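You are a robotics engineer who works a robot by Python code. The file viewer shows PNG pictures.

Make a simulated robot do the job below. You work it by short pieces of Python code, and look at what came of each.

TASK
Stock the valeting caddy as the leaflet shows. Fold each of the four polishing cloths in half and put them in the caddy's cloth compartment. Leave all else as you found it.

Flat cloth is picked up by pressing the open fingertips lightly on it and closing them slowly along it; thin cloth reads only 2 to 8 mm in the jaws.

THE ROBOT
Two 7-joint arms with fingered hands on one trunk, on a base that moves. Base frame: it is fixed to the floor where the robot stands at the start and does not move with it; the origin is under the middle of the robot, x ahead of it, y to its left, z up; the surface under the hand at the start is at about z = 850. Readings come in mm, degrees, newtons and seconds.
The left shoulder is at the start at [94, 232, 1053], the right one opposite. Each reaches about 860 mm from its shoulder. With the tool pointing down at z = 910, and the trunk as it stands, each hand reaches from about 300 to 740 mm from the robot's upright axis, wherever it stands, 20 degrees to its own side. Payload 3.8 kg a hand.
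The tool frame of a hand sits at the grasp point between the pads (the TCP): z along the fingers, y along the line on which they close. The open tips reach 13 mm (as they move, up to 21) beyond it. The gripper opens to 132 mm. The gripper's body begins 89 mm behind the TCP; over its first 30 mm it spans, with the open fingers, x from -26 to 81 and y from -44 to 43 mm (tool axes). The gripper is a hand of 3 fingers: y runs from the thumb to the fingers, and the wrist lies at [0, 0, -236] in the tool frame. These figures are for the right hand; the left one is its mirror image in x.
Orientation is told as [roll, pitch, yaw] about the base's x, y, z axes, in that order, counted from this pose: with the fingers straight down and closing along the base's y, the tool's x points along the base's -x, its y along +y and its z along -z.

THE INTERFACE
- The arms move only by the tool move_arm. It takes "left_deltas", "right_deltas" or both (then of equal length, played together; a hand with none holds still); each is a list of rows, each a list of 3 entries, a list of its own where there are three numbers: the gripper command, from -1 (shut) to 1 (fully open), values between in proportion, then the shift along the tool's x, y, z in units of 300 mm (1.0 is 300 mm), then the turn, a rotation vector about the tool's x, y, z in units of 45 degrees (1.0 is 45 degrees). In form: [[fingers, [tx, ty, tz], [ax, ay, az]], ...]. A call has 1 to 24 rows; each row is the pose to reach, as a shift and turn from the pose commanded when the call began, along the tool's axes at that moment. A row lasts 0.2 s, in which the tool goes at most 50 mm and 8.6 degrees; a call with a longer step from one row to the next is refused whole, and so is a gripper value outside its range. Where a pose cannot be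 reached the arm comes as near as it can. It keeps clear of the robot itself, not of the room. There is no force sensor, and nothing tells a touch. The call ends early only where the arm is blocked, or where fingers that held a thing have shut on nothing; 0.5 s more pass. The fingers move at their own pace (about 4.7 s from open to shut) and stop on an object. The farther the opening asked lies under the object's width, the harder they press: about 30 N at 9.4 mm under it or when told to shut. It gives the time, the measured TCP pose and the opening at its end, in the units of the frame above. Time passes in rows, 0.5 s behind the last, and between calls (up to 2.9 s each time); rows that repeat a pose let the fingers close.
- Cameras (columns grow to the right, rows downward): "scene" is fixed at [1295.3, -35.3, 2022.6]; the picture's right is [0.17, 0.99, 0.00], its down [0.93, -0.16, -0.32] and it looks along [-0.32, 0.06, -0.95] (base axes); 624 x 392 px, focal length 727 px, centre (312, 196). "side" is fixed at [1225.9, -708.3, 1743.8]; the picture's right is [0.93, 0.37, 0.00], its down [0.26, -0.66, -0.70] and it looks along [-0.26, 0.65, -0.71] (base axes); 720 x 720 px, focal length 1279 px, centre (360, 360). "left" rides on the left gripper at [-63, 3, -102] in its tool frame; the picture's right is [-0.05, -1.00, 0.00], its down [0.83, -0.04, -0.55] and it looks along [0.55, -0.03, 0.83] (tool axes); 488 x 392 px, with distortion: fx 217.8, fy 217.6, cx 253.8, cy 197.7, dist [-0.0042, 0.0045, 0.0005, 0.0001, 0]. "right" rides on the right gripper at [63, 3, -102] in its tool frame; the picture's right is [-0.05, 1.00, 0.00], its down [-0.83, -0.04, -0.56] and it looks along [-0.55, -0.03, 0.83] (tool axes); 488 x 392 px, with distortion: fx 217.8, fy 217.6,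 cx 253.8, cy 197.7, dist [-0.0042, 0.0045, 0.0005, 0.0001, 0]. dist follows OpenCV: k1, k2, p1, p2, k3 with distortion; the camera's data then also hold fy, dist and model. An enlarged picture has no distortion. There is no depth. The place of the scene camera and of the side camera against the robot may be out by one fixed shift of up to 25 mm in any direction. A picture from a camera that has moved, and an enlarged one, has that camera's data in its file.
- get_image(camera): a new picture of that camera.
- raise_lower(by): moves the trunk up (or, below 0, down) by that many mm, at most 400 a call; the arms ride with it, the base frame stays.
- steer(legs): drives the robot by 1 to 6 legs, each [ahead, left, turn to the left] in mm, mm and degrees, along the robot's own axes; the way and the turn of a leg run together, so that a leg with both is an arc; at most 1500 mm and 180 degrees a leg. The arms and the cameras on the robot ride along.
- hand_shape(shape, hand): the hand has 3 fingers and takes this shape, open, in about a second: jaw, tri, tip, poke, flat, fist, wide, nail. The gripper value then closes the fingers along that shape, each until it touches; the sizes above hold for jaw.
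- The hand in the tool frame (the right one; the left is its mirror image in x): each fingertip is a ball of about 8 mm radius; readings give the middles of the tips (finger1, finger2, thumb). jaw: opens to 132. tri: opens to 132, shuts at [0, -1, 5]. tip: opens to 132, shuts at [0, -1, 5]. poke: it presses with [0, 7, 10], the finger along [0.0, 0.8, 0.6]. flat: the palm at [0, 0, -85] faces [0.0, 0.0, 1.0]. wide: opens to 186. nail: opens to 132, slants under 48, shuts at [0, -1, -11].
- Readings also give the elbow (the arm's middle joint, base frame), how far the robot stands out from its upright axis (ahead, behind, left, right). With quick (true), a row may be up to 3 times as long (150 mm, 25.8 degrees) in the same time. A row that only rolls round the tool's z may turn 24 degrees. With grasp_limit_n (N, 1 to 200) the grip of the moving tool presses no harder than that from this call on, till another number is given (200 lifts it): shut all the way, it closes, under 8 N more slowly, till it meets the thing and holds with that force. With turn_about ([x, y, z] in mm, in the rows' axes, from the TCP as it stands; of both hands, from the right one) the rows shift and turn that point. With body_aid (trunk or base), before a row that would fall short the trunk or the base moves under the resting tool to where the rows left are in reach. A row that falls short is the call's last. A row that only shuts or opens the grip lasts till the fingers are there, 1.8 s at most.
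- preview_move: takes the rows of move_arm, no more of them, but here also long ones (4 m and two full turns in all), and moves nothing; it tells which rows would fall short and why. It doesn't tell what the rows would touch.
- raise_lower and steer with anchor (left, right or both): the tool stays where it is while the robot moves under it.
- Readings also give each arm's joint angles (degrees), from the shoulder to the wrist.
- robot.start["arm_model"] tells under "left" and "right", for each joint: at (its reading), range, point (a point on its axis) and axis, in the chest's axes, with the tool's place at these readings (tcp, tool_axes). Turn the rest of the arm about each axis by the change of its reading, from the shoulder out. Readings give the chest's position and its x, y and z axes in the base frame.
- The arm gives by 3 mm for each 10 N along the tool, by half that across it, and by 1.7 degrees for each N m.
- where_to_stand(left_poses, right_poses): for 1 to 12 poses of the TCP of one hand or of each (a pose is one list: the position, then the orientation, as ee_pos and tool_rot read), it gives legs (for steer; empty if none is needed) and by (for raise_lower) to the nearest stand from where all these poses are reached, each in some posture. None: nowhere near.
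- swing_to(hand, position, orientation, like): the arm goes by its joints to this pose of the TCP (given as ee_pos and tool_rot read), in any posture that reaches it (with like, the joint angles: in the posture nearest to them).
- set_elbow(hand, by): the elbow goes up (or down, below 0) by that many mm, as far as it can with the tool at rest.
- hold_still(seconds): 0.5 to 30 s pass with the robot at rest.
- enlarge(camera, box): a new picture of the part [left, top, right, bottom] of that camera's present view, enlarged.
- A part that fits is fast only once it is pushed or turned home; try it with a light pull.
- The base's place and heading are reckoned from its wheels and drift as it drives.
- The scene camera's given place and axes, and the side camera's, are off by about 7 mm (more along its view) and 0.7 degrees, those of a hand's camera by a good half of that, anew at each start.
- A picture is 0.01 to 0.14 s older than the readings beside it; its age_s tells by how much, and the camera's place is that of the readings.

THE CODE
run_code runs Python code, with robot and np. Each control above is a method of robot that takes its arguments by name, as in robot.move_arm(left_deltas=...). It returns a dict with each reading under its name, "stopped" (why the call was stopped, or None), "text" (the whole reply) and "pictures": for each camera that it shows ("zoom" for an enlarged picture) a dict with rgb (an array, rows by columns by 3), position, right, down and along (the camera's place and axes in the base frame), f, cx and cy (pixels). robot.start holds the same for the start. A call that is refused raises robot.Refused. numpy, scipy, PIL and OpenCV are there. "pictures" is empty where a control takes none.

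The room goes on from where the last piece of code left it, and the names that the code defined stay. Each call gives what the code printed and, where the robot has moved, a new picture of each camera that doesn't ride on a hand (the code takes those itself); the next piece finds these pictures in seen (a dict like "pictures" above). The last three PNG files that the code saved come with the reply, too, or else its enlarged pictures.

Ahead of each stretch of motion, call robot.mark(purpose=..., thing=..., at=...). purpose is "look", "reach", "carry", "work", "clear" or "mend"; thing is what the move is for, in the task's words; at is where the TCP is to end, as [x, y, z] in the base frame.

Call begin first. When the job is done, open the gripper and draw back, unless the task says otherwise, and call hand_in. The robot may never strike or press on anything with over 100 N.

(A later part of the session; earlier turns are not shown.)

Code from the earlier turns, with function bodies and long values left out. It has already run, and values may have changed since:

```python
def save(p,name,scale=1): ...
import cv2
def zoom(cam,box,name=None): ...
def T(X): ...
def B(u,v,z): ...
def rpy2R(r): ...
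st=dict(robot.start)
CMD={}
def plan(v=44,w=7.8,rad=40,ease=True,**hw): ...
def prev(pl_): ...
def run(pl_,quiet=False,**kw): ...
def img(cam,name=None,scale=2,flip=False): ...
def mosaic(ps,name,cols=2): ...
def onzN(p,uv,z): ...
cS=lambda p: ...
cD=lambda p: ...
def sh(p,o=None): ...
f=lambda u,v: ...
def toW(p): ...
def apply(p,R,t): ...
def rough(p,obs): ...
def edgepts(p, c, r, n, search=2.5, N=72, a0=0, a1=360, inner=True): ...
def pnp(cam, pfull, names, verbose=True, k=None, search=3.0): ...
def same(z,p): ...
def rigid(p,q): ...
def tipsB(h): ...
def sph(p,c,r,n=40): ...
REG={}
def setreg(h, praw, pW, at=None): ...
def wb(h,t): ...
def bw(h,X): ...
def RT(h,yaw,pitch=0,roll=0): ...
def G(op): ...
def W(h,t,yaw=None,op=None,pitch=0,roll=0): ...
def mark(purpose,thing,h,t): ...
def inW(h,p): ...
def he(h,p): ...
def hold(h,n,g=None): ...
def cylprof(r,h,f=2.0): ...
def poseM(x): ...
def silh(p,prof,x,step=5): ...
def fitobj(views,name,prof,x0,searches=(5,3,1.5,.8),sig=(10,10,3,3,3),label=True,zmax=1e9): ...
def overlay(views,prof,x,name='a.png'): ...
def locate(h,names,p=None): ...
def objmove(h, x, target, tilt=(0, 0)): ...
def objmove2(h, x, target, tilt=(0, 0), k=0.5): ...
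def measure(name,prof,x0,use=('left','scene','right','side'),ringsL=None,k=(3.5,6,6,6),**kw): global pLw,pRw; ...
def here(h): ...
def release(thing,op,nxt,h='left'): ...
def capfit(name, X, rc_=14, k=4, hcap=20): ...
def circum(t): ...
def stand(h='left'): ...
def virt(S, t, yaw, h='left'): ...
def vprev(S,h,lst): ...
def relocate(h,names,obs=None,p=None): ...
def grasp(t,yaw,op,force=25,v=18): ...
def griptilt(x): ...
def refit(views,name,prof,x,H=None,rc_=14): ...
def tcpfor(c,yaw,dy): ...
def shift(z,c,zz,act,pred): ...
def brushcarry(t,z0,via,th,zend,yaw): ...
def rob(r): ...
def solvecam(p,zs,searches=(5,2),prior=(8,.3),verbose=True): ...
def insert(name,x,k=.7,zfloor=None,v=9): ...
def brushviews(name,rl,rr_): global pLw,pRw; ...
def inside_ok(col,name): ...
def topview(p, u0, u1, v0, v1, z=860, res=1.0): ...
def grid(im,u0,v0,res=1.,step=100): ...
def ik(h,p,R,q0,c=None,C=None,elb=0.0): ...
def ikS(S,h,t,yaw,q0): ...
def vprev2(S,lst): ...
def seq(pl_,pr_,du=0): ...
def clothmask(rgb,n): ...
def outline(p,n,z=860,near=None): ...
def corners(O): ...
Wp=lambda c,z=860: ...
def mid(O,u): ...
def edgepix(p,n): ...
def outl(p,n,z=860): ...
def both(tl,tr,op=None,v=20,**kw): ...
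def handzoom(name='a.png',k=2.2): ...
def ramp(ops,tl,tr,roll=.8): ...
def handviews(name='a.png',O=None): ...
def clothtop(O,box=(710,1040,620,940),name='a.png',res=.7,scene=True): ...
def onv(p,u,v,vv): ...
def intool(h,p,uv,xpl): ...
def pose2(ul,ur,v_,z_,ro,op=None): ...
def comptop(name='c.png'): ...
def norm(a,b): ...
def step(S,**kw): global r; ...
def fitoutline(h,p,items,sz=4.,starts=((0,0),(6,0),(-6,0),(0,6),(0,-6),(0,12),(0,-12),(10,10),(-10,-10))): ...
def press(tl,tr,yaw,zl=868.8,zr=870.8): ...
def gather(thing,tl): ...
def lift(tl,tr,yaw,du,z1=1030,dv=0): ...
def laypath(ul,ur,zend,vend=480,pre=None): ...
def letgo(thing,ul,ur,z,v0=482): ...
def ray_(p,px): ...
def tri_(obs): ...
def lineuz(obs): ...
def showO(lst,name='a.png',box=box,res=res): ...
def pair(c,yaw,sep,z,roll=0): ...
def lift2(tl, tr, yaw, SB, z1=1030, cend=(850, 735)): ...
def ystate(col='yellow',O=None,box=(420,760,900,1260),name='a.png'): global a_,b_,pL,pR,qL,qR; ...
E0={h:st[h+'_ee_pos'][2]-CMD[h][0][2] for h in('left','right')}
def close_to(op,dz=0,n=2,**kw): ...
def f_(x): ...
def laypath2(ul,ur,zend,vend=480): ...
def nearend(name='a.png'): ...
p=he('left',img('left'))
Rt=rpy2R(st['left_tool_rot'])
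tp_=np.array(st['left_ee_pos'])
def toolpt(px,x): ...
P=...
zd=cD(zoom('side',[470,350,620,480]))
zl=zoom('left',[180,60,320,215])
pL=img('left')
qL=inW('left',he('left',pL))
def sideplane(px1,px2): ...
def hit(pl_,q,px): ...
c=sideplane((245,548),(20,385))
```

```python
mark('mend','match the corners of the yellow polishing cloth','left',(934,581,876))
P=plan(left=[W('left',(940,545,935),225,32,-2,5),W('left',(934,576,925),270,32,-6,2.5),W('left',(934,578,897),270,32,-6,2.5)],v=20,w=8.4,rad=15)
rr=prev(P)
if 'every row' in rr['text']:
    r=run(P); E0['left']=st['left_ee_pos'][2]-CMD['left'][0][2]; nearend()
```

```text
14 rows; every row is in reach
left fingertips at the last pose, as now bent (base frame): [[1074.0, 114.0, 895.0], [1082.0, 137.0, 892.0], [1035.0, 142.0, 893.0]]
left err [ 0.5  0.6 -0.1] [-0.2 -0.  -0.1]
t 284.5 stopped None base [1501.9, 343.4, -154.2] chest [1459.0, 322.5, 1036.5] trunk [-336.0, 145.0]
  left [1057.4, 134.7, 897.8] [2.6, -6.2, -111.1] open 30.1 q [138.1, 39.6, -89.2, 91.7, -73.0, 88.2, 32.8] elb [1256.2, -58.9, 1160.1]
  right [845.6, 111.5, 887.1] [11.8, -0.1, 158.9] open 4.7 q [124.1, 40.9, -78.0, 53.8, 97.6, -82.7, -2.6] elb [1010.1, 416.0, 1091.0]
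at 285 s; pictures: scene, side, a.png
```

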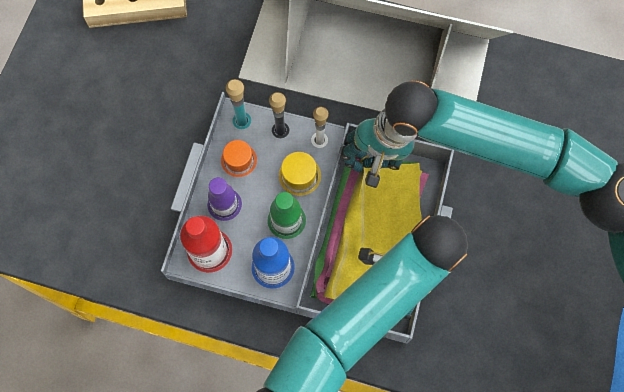

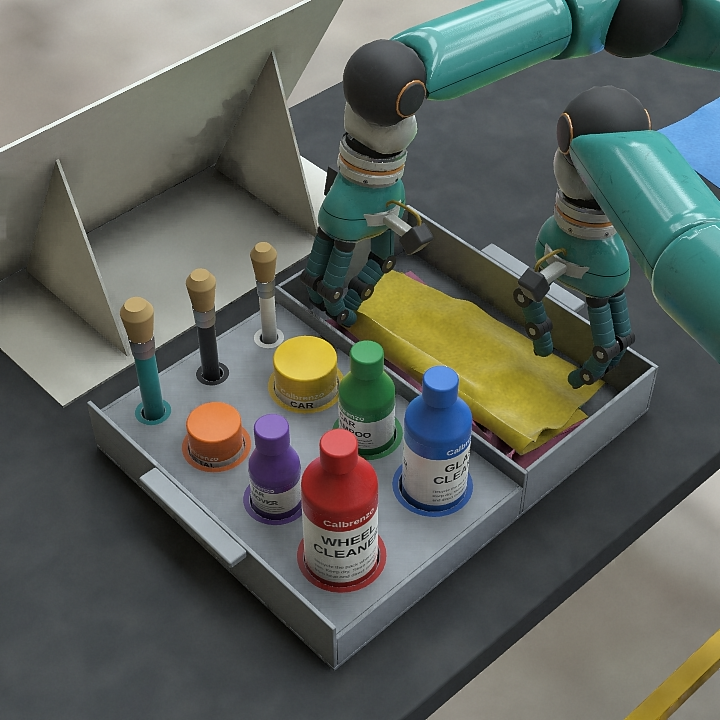

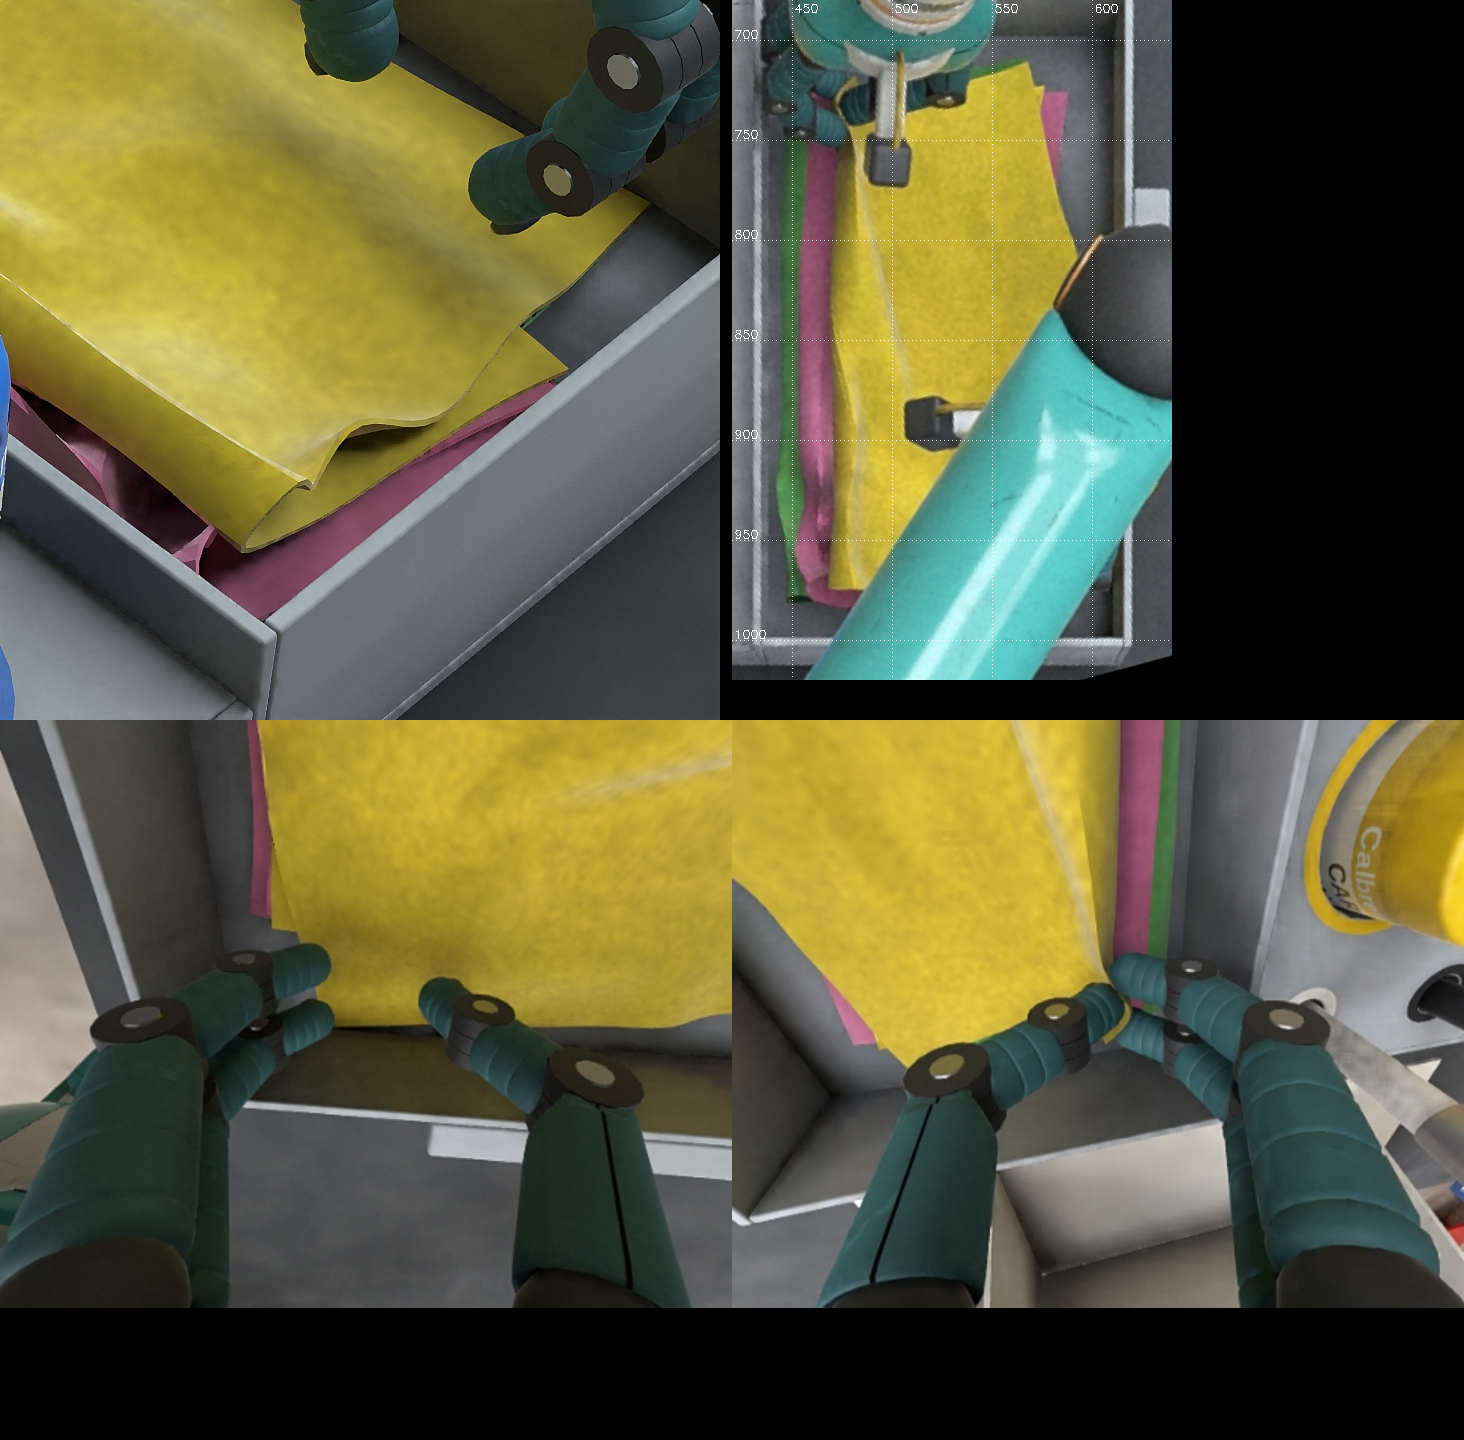

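```python
pL=img('left'); qL=inW('left',he('left',pL))
for n_,pts,z_ in[('rim in',[(260,381),(525,402),(700,416)],917),('rim out',[(260,389),(525,410),(700,424)],917),('floor line',[(680,322),(725,328)],862),('free edge',[(340,307),(600,306)],864),('near rim',[(62,2),(140,270)],917),('bot corner',[(271,207)],868),('pink corner',[(252,193)],865),('top near edge',[(298,212)],868)]:
    print(n_,[T(onzN(qL,np.array([px])/1.5,z_)[0]).round(1) for px in pts])
Rt=REG['left'][0]@rpy2R(st['left_tool_rot']); tp_=B(*bw('left',st['left_ee_pos']))
for f_ in st['left_fingertips']+[[23,46,-44],[23,36,-15],[28,40,-85]]: print(T(tp_+Rt@f_).round(1))
zl=zoom('left',[150,100,330,240]); save(zl,'a.png',2)
```

```text
rim in [array([972. , 610.1, 917. ]), array([877.7, 611.6, 917. ]), array([815.9, 612.4, 917. ])]
rim out [array([972.5, 613.9, 917. ]), array([876.7, 615.4, 917. ]), array([814. , 616.2, 917. ])]
floor line [array([783.9, 605.1, 862. ]), array([761.3, 606.8, 862. ])]
free edge [array([951.4, 608.1, 864. ]), array([826.6, 598.2, 864. ])]
near rim [array([1001.8,  508.2,  917. ]), array([1003.3,  569.5,  917. ])]
bot corner [array([979.5, 559.9, 868. ])]
pink corner [array([988.1, 555.3, 865. ])]
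top near edge [array([968.3, 561.3, 868. ])]
[958.8 566.5 894.4]
[957.7 590.7 890.6]
[909.2 577.7 891.5]
[978.3 606.4 940.2]
[969.6 603.3 910.9]
[970.4 615.8 980.1]
at 285 s; pictures: a.png
```

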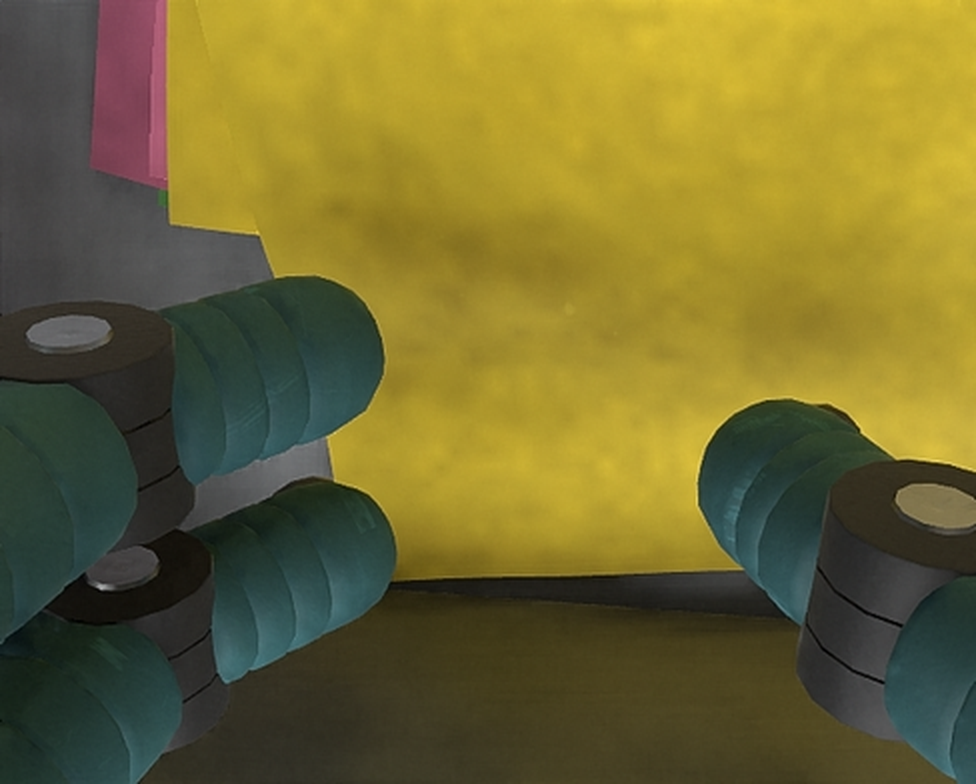

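```python
PC=(930,580.3)
r=run({'left':[W('left',(931.5,579.3,888),270,None,-6,2.5),W('left',(*PC,880),270,None,-6,2.5),W('left',(*PC,875.3),270,None,-6,2.5)]}); print('give',round(st['left_ee_pos'][2]-CMD['left'][0][2]-E0['left'],1))
nearend()
```

```text
Traceback (most recent call last):
  File "code152", line 2, in <module>
    r=run({'left':[W('left',(931.5,579.3,888),270,None,-6,2.5),W('left',(*PC,880),270,None,-6,2.5),W('left',(*PC,875.3),270,None,-6,2.5)]}); print('give',round(st['left_ee_pos'][2]-CMD['left'][0][2]-E0['left'],1))
  File "code6", line 71, in run
    r=robot.move_arm(**{h+'_deltas':rows_from(h,ps[a:b]) for h,ps in pl_.items()},**kw); upd(r)
                                    ~~~~~~~~~^^^^^^^^^^^
  File "code6", line 24, in rows_from
    out.append([float(np.clip(g,-1,1)),(Ra.T@(np.array(p)-p0)/300).tolist(),(np.degrees(Rot.from_matrix(Ra.T@R).as_rotvec())/45).tolist()])
                      ~~~~~~~^^^^^^^^
TypeError: '>=' not supported between instances of 'NoneType' and 'int'
at 285 s; pictures: none, as the robot has not moved
```

```python
r=run({'left':[W('left',(931.5,579.3,888),270,32,-6,2.5),W('left',(*PC,880),270,32,-6,2.5),W('left',(*PC,875.3),270,32,-6,2.5)]}); print('give',round(st['left_ee_pos'][2]-CMD['left'][0][2]-E0['left'],1))
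nearend()
```

```text
left err [ 0.2 -0.1  0.7] [-0.2 -0.  -0.1]
t 285.4 stopped None base [1501.9, 343.4, -154.2] chest [1458.9, 322.5, 1036.5] trunk [-336.0, 145.0]
  left [1054.2, 137.6, 876.9] [2.6, -6.2, -111.1] open 30.1 q [136.3, 38.4, -90.0, 91.7, -74.8, 86.4, 33.4] elb [1249.8, -57.0, 1149.0]
  right [845.5, 111.6, 887.1] [11.8, -0.1, 158.9] open 4.7 q [124.1, 40.9, -78.0, 53.8, 97.6, -82.7, -2.6] elb [1010.1, 416.0, 1091.0]
give 0.8
at 286 s; pictures: scene, side, a.png
```

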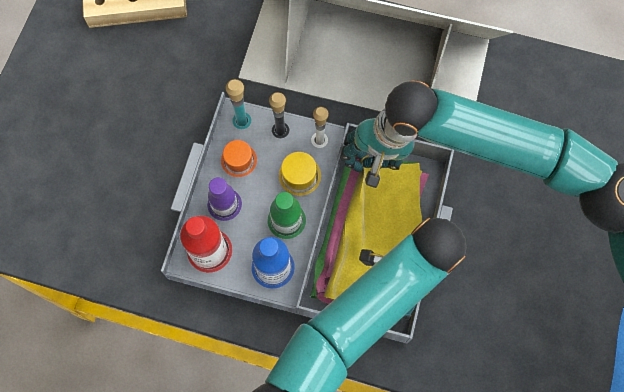

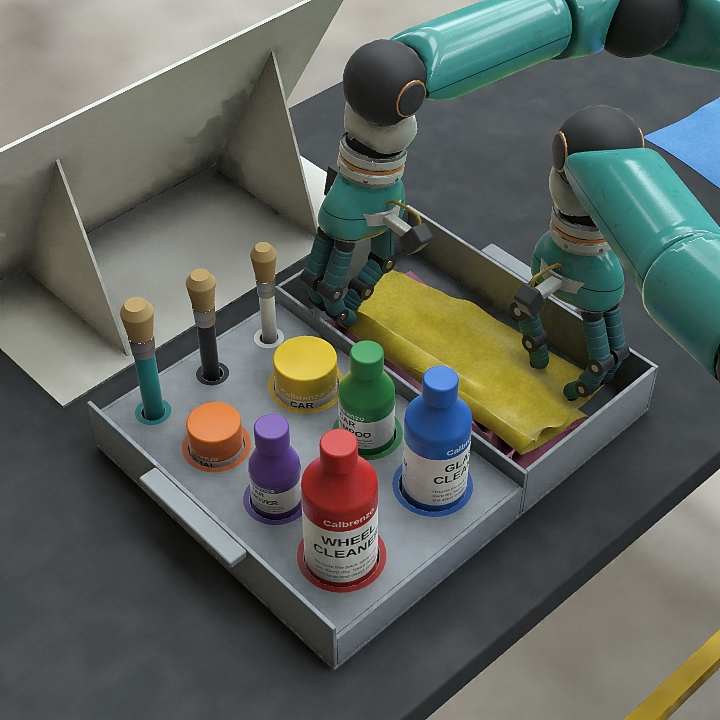

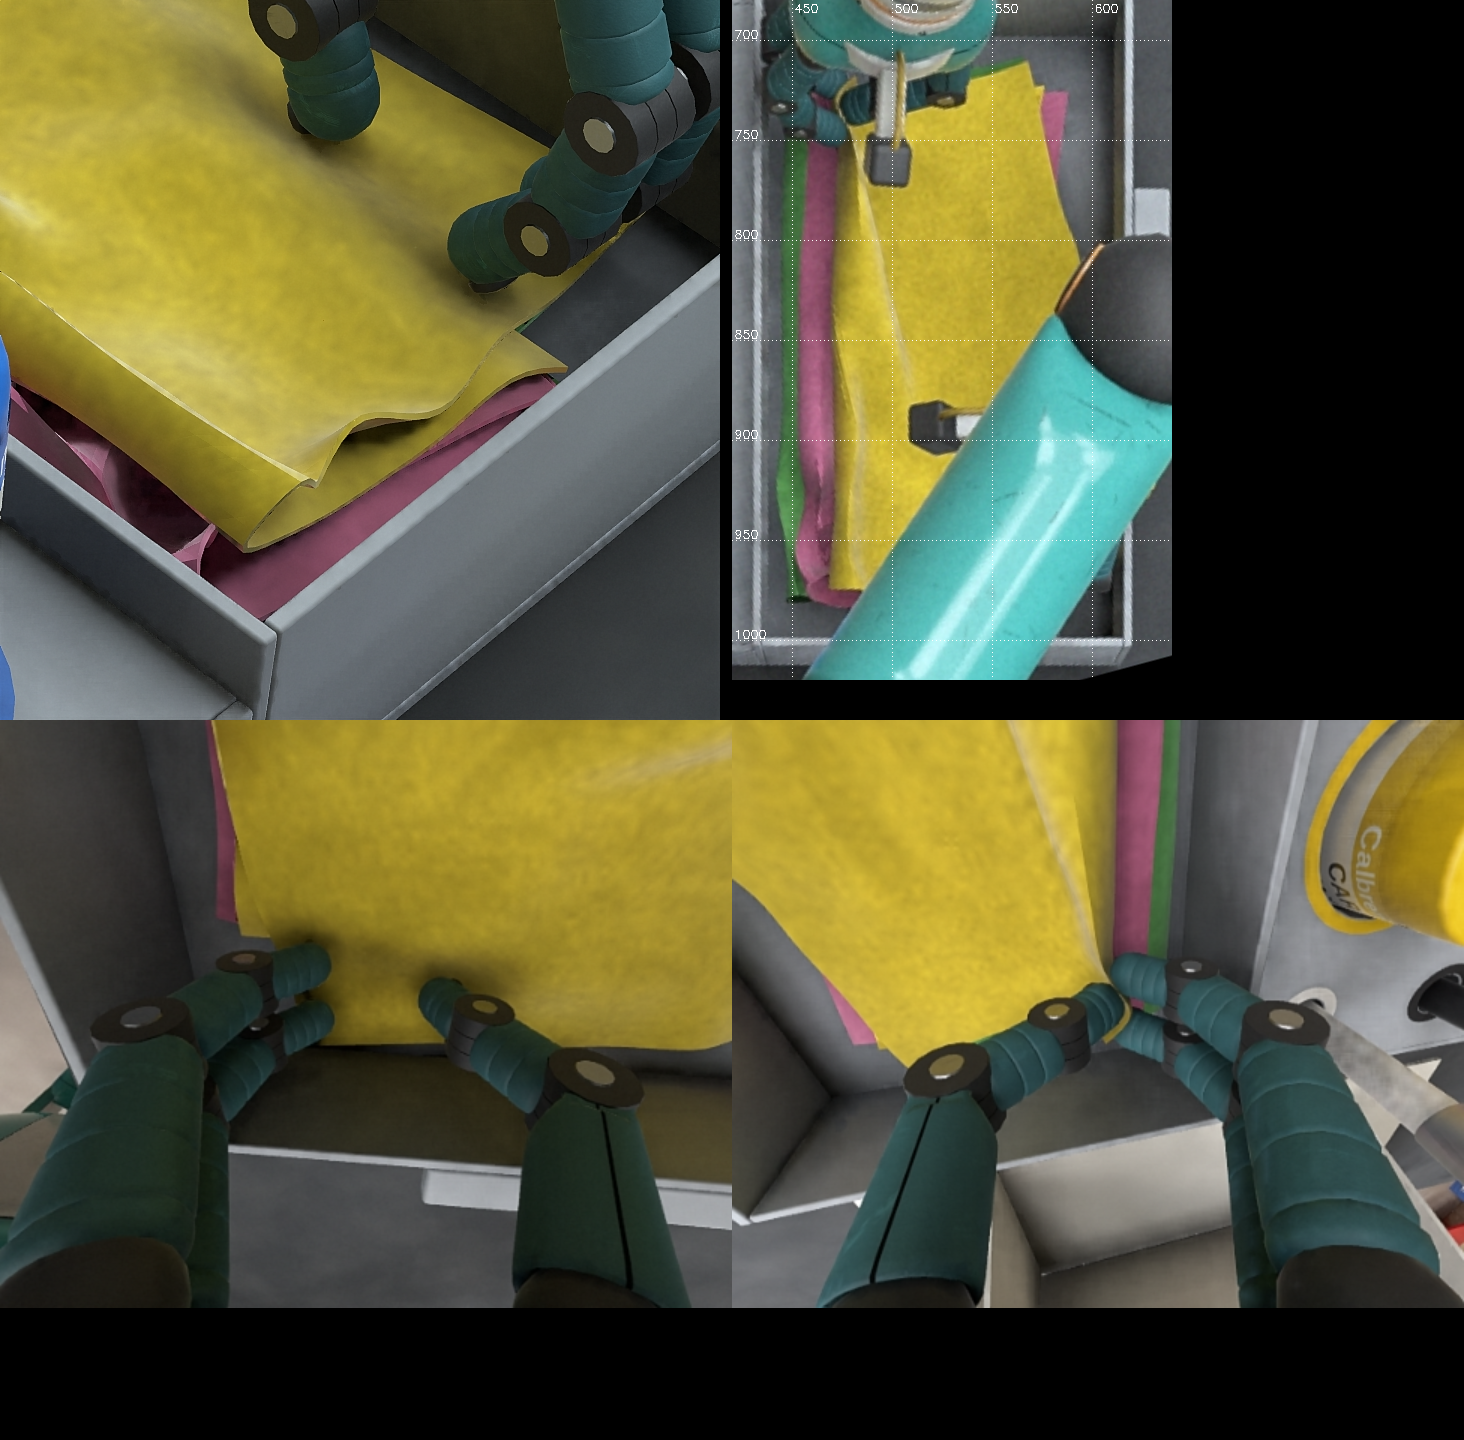

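```python
rows=[W('left',(*PC,874.2),270,32,-6,2.5)]
for op,dz in[(28,0),(24,0),(20,.2),(16,.5),(12,.8),(0,1.2),(0,1.2)]:
    rows.append(W('left',(PC[0]+min(13,(31-op)/2),PC[1],874.2-dz),270,op,-6,2.5))
r=run({'left':rows},grasp_limit_n=20); print(st['left_fingertips'])
nearend('b.png')
r=run({'left':[W('left',(943,579.5,881),270,0,-6,2.5),W('left',(943,578,889),270,0,-6,2.5),W('left',(943,575,896),270,0,-5,2)]}); print(st['left_fingertips'])
nearend()
```

```text
left err [ 0.2 -0.2  0.7] [-0.2 -0.  -0.1]
t 287.6 stopped None base [1501.9, 343.4, -154.2] chest [1459.0, 322.5, 1036.5] trunk [-336.0, 145.0]
  left [1066.4, 132.9, 874.6] [2.6, -6.2, -111.1] open 2.8 q [136.1, 40.3, -90.0, 95.3, -75.1, 86.0, 34.9] elb [1256.1, -67.0, 1150.0]
  right [845.7, 111.6, 887.0] [11.8, -0.1, 158.9] open 4.7 q [124.1, 40.9, -78.0, 53.8, 97.6, -82.7, -2.6] elb [1010.1, 416.0, 1091.0]
[[-11.8, 1.8, 2.2], [12.1, 1.1, 1.7], [0.5, 1.3, -1.4]]
left err [ 0.  -0.   0.2] [ 0.   0.1 -0.2]
t 288.8 stopped None base [1501.9, 343.4, -154.2] chest [1459.1, 322.4, 1035.9] trunk [-336.0, 145.0]
  left [1064.3, 128.1, 897.1] [1.9, -5.0, -111.1] open 0.0 q [138.2, 42.2, -89.7, 94.3, -72.3, 86.5, 32.6] elb [1264.0, -70.9, 1162.1]
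  right [845.6, 111.7, 887.0] [11.8, -0.1, 158.9] open 4.7 q [124.2, 40.9, -78.0, 53.8, 97.6, -82.8, -2.6] elb [1009.0, 416.0, 1090.9]
[[-11.8, 1.8, 2.2], [12.1, 1.1, 1.7], [-0.2, 0.8, -0.8]]
at 289 s; pictures: scene, side, b.png, a.png
```

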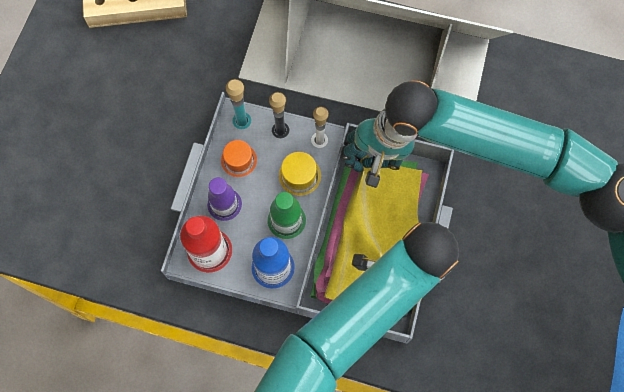

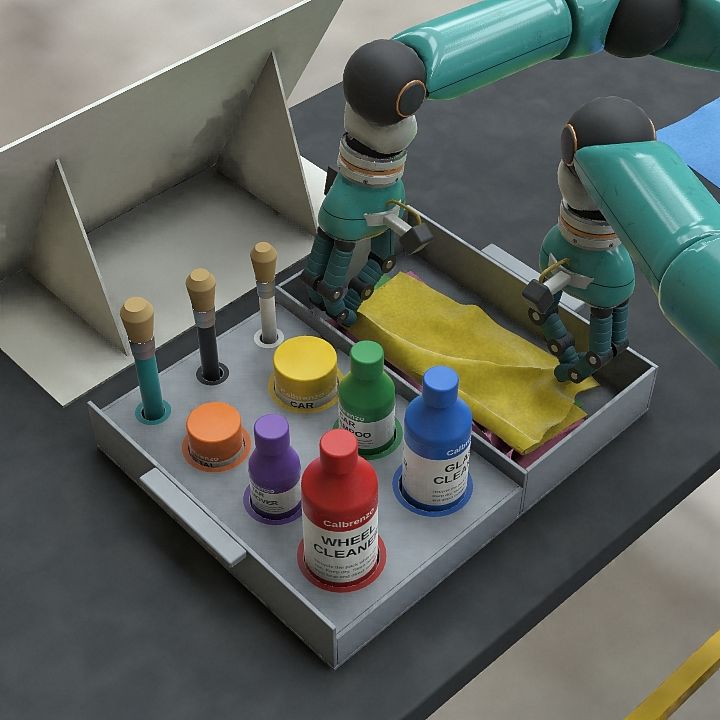

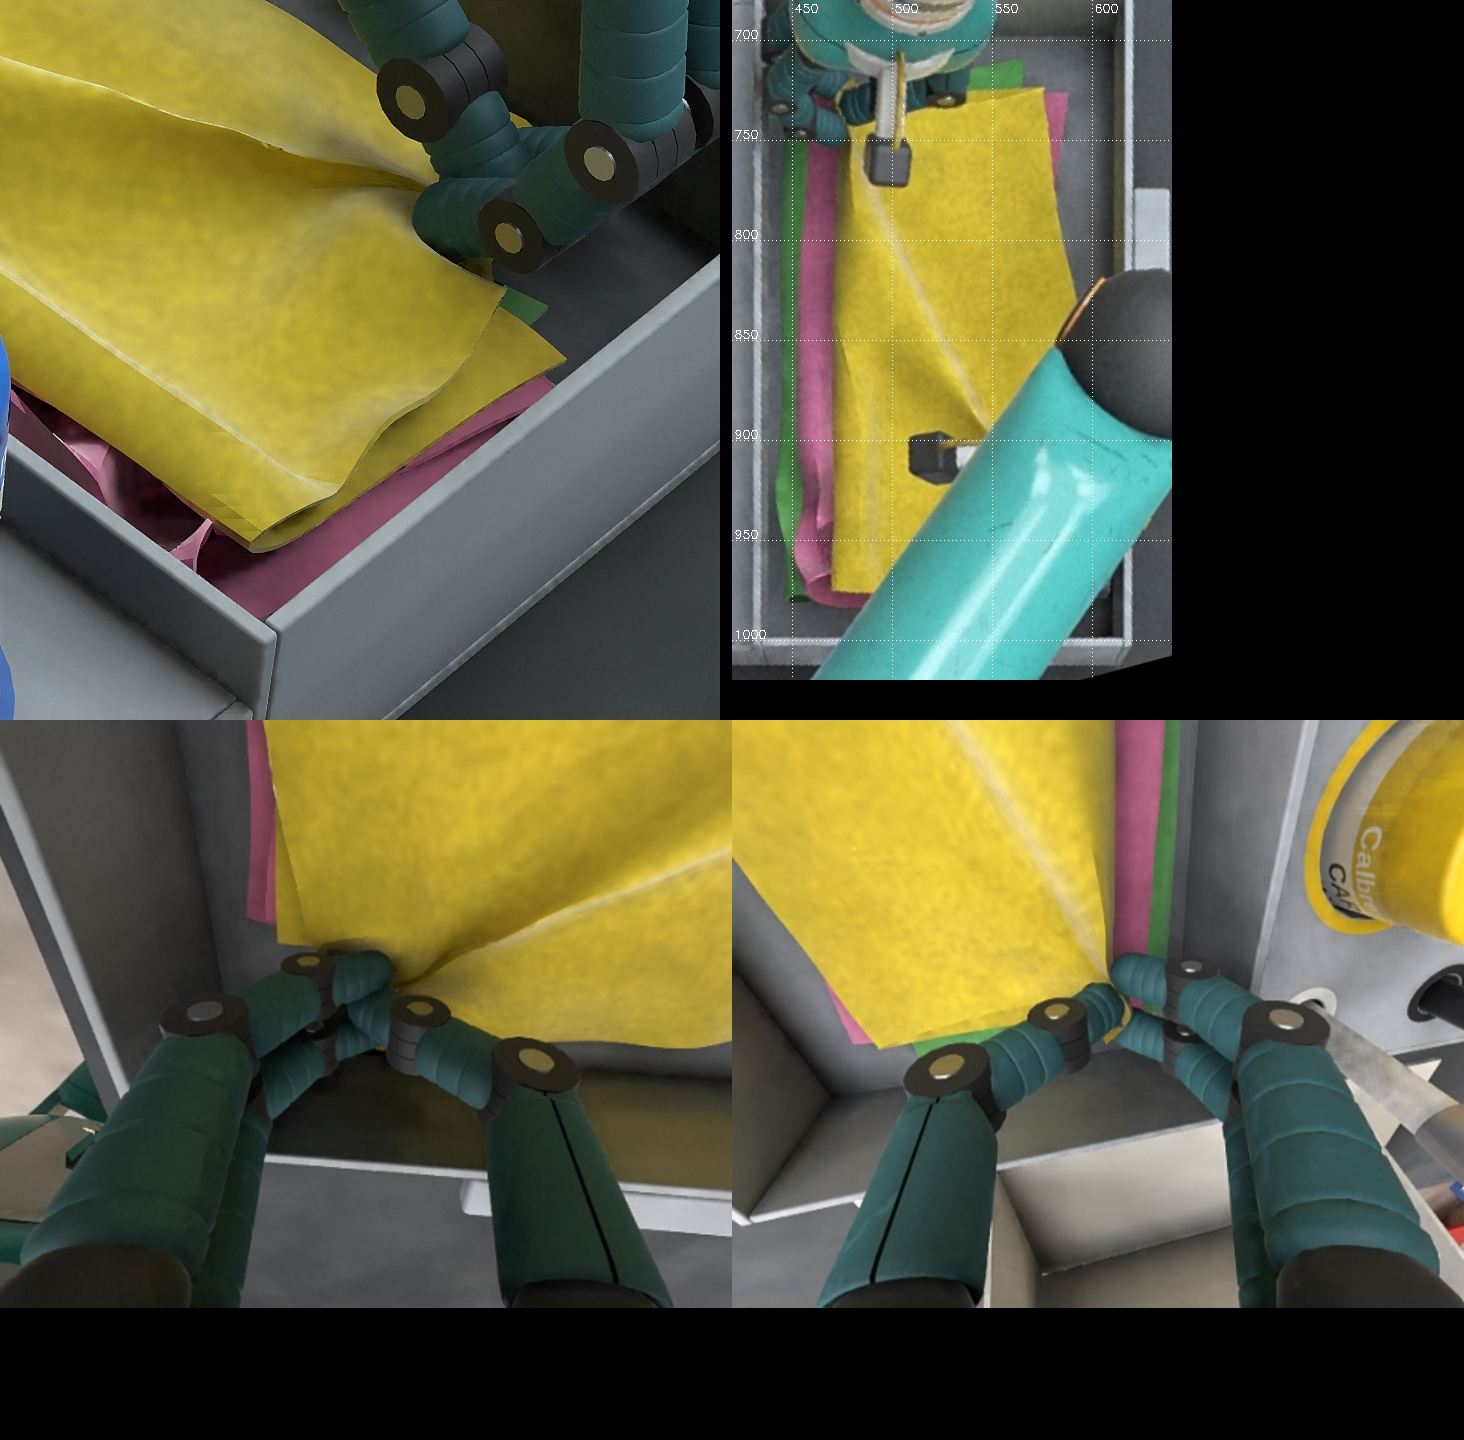

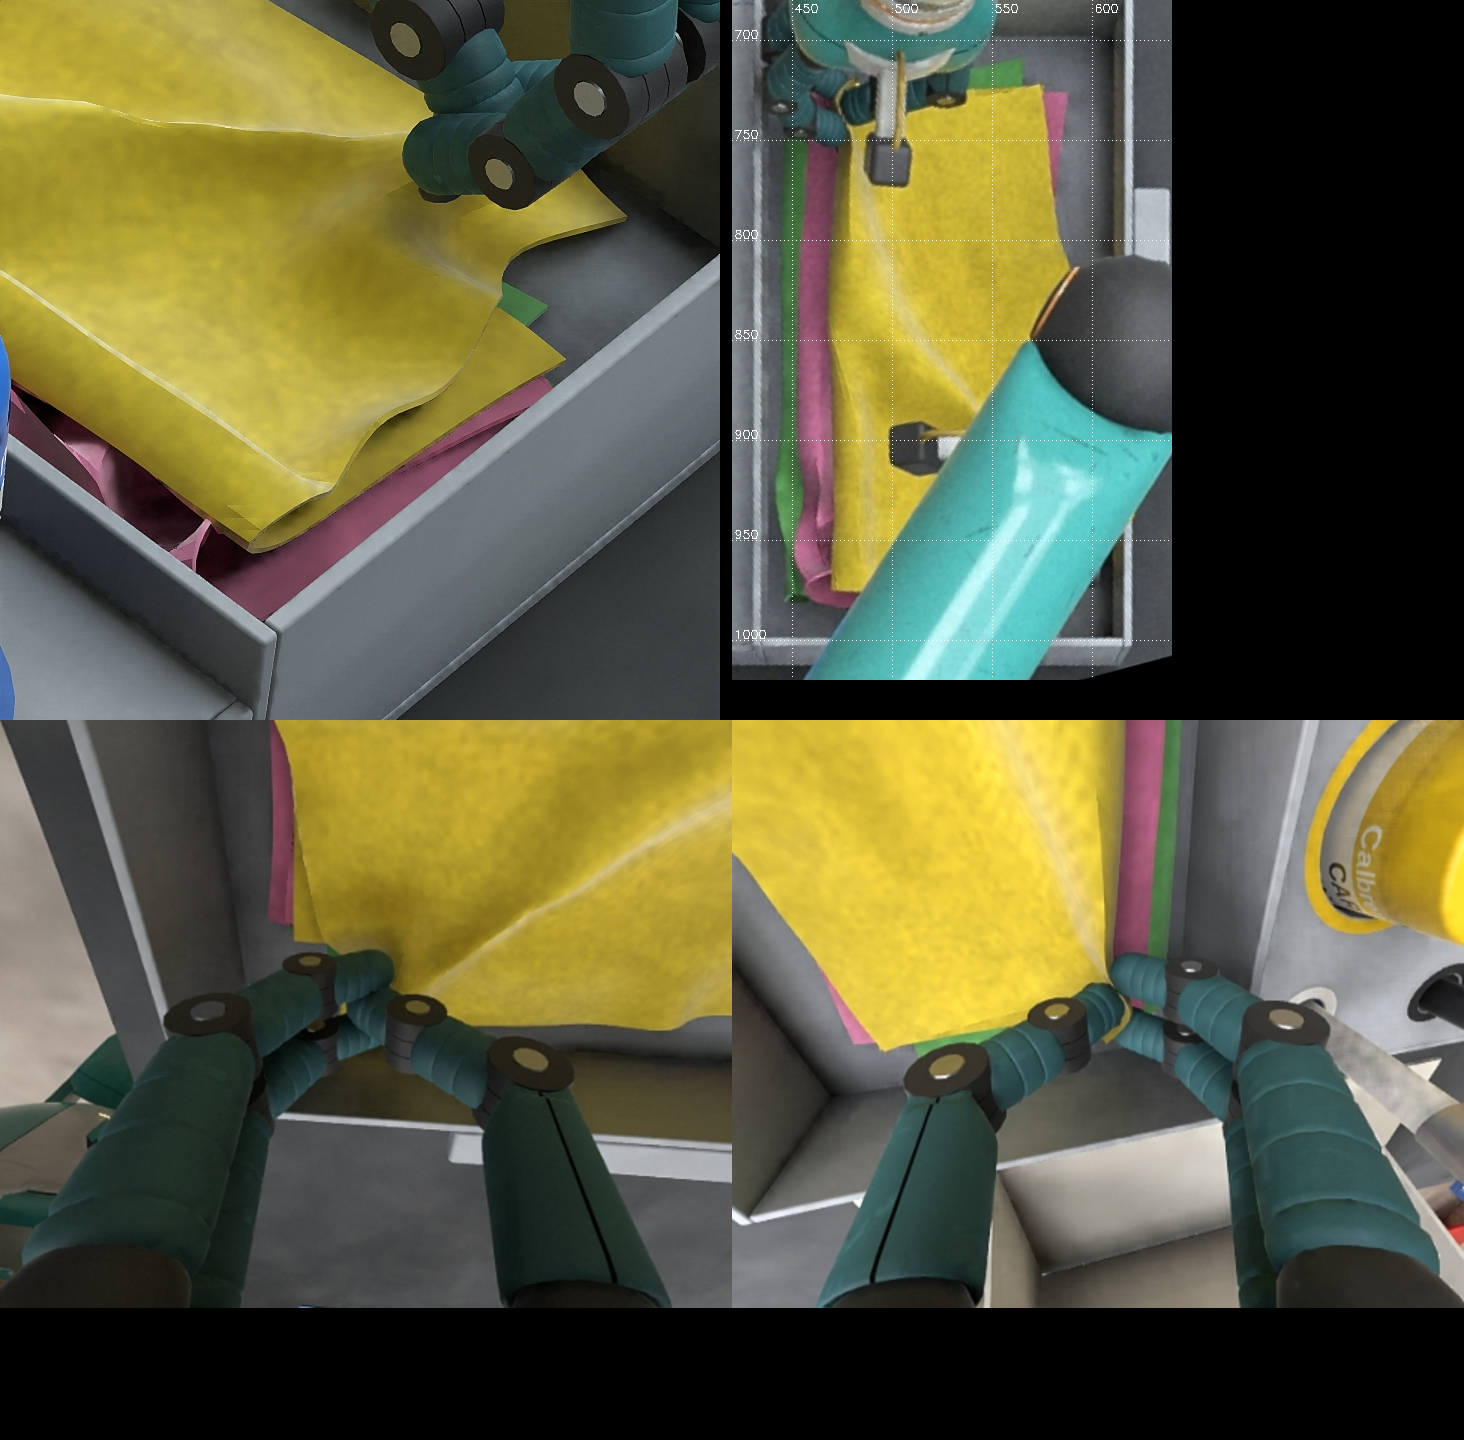

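```python
mark('mend','match the corners of the yellow polishing cloth','left',(955,540,893))
P=plan(left=[W('left',(941,555,935),270,0,-3,1),W('left',(936,520,975),270,0,0,0),W('left',(930,480,1000),270,0,0,0),W('left',(928,451,1003),270,0,0,0),W('left',(934,446,986),270,0,0,0)],v=18,rad=15)
print(max(np.linalg.norm(a[0]-CMD['right'][0]+[0,0,-10]) for a in P['left'])); rr=prev(P)
if 'every row' in rr['text']:
    r=run(P); print(st['left_fingertips']); 
    zd=cD(zoom('side',[400,250,660,490])); zs=cS(zoom('scene',[290,110,470,345]))
    mosaic([zd['rgb'],grid(topview(zs,680,1020,420,640,z=872,res=.5),680,420,.5,50),cv2.resize(img('left')['rgb'],None,fx=1.5,fy=1.5),cv2.resize(img('right')['rgb'],None,fx=1.5,fy=1.5)],'a.png',2)
```

```text
217.45670980701456
12 rows; every row is in reach
left fingertips at the last pose, as now bent (base frame): [[1008.0, -1.0, 985.0], [1016.0, 21.0, 985.0], [1011.0, 11.0, 988.0]]
STOPPED time_s: 289.6
left_ee_pos: [1061.5, 121.7, 909.9]
left_tool_rot: [1.8, -4.4, -111.0]
left_opening: 1.2
left_shape: jaw
left_fingertips: [[-12.4, 4.5, 3.4], [12.0, 4.6, 3.8], [0.9, -2.9, 0.4]]
left_joint angles: [138.7, 43.0, -88.8, 93.0, -71.3, 87.8, 30.8]
left_elbow: [1267.0, -74.0, 1166.0]
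right_ee_pos: [845.6, 111.5, 887.1]
right_tool_rot: [11.8, -0.1, 158.9]
right_opening: 4.7
right_shape: jaw
right_fingertips: [[11.9, 6.5, 4.8], [-12.4, 7.3, 2.5], [0.3, -3.5, 1.2]]
right_joint angles: [124.2, 40.9, -78.0, 53.8, 97.6, -82.8, -2.6]
right_elbow: [1009.0, 416.0, 1090.9]
left joints allow a turn about the tool's z of: [200.0, -160.0]
trunk travel left (down, up): [-336.0, 145.0]
robot x, y, heading: [1501.9, 343.4, -154.2]
stands out: [740.0, 280.0, 340.0, 350.0]
chest position: [1459.1, 322.2, 1035.9]
chest axes: [[-0.7788, -0.3761, -0.502], [0.4349, -0.9005, -0.0001], [-0.452, -0.2184, 0.8649]]
stopped in row 2 (left hand): the held thing left the tool; the commanded pose is now the measured one
left err [0. 0. 0.] [0. 0. 0.]
t 289.6 stopped stopped in row 2 (left hand): the held thing left the tool; the commanded pose is now the measured one base [1501.9, 343.4, -154.2] chest [1459.1, 322.2, 1035.9] trunk [-336.0, 145.0]
  left [1061.5, 121.7, 909.9] [1.8, -4.4, -111.0] open 1.2 q [138.7, 43.0, -88.8, 93.0, -71.3, 87.8, 30.8] elb [1267.0, -74.0, 1166.0]
  right [845.6, 111.5, 887.1] [11.8, -0.1, 158.9] open 4.7 q [124.2, 40.9, -78.0, 53.8, 97.6, -82.8, -2.6] elb [1009.0, 416.0, 1090.9]
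[[-12.4, 4.5, 3.4], [12.0, 4.6, 3.8], [0.9, -2.9, 0.4]]
at 290 s; pictures: scene, side, a.png
```

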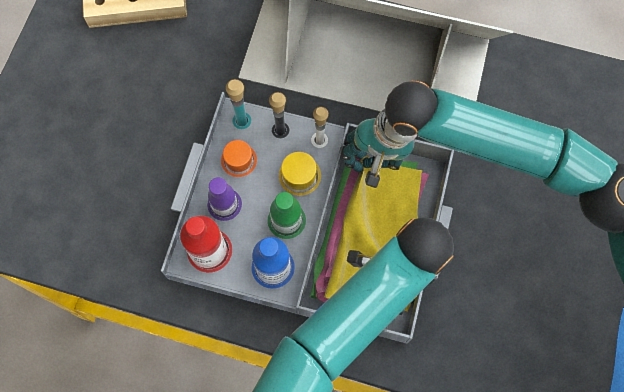

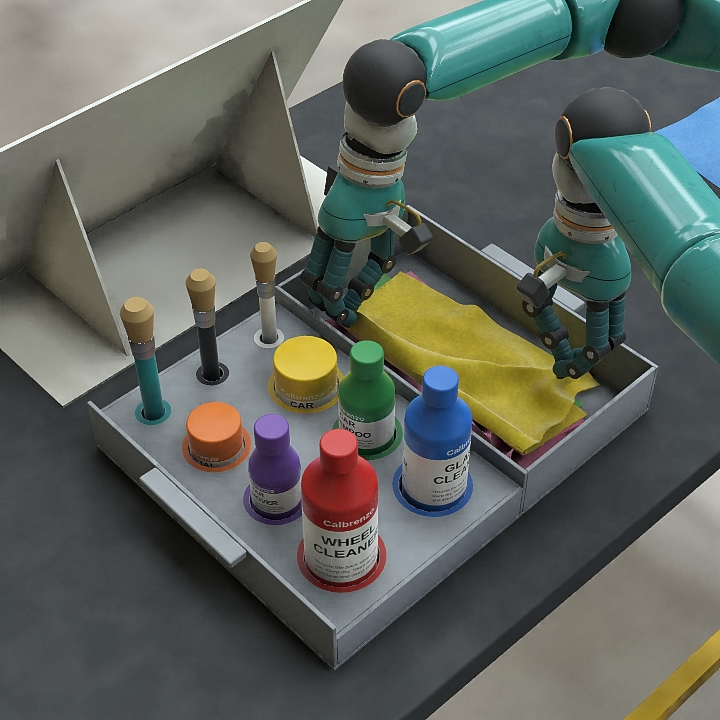

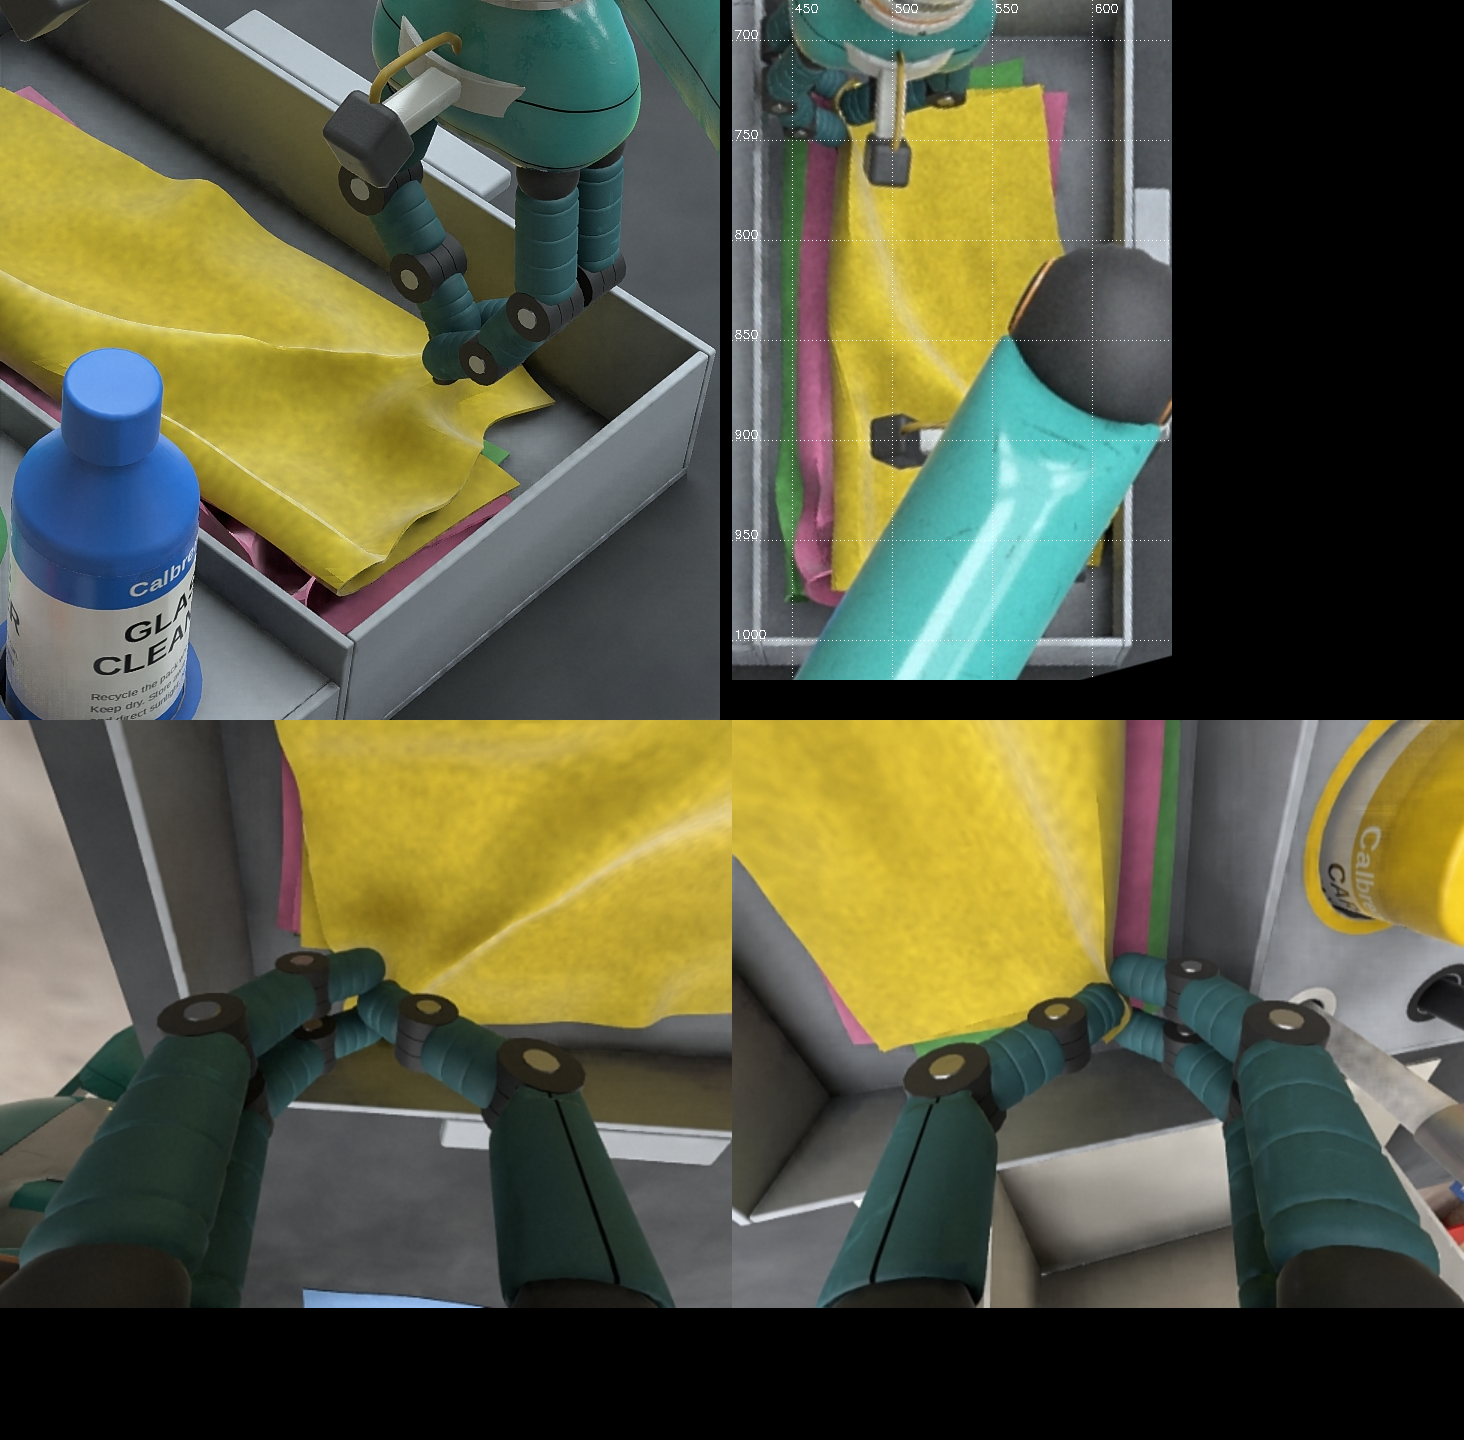

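```python
zd=cD(zoom('side',[430,300,630,470])); pL=img('left'); qL=inW('left',he('left',pL)); pR=img('right'); qR=inW('right',he('right',pR))
zl=zoom('left',[180,0,488,230])
mosaic([cv2.resize(zd['rgb'],None,fx=1.35,fy=1.35),cv2.resize(zl['rgb'],None,fx=2,fy=2)],'a.png',2)
print(here('left'))
```

```text
[942.7 568.  909. ]
at 290 s; pictures: a.png
```

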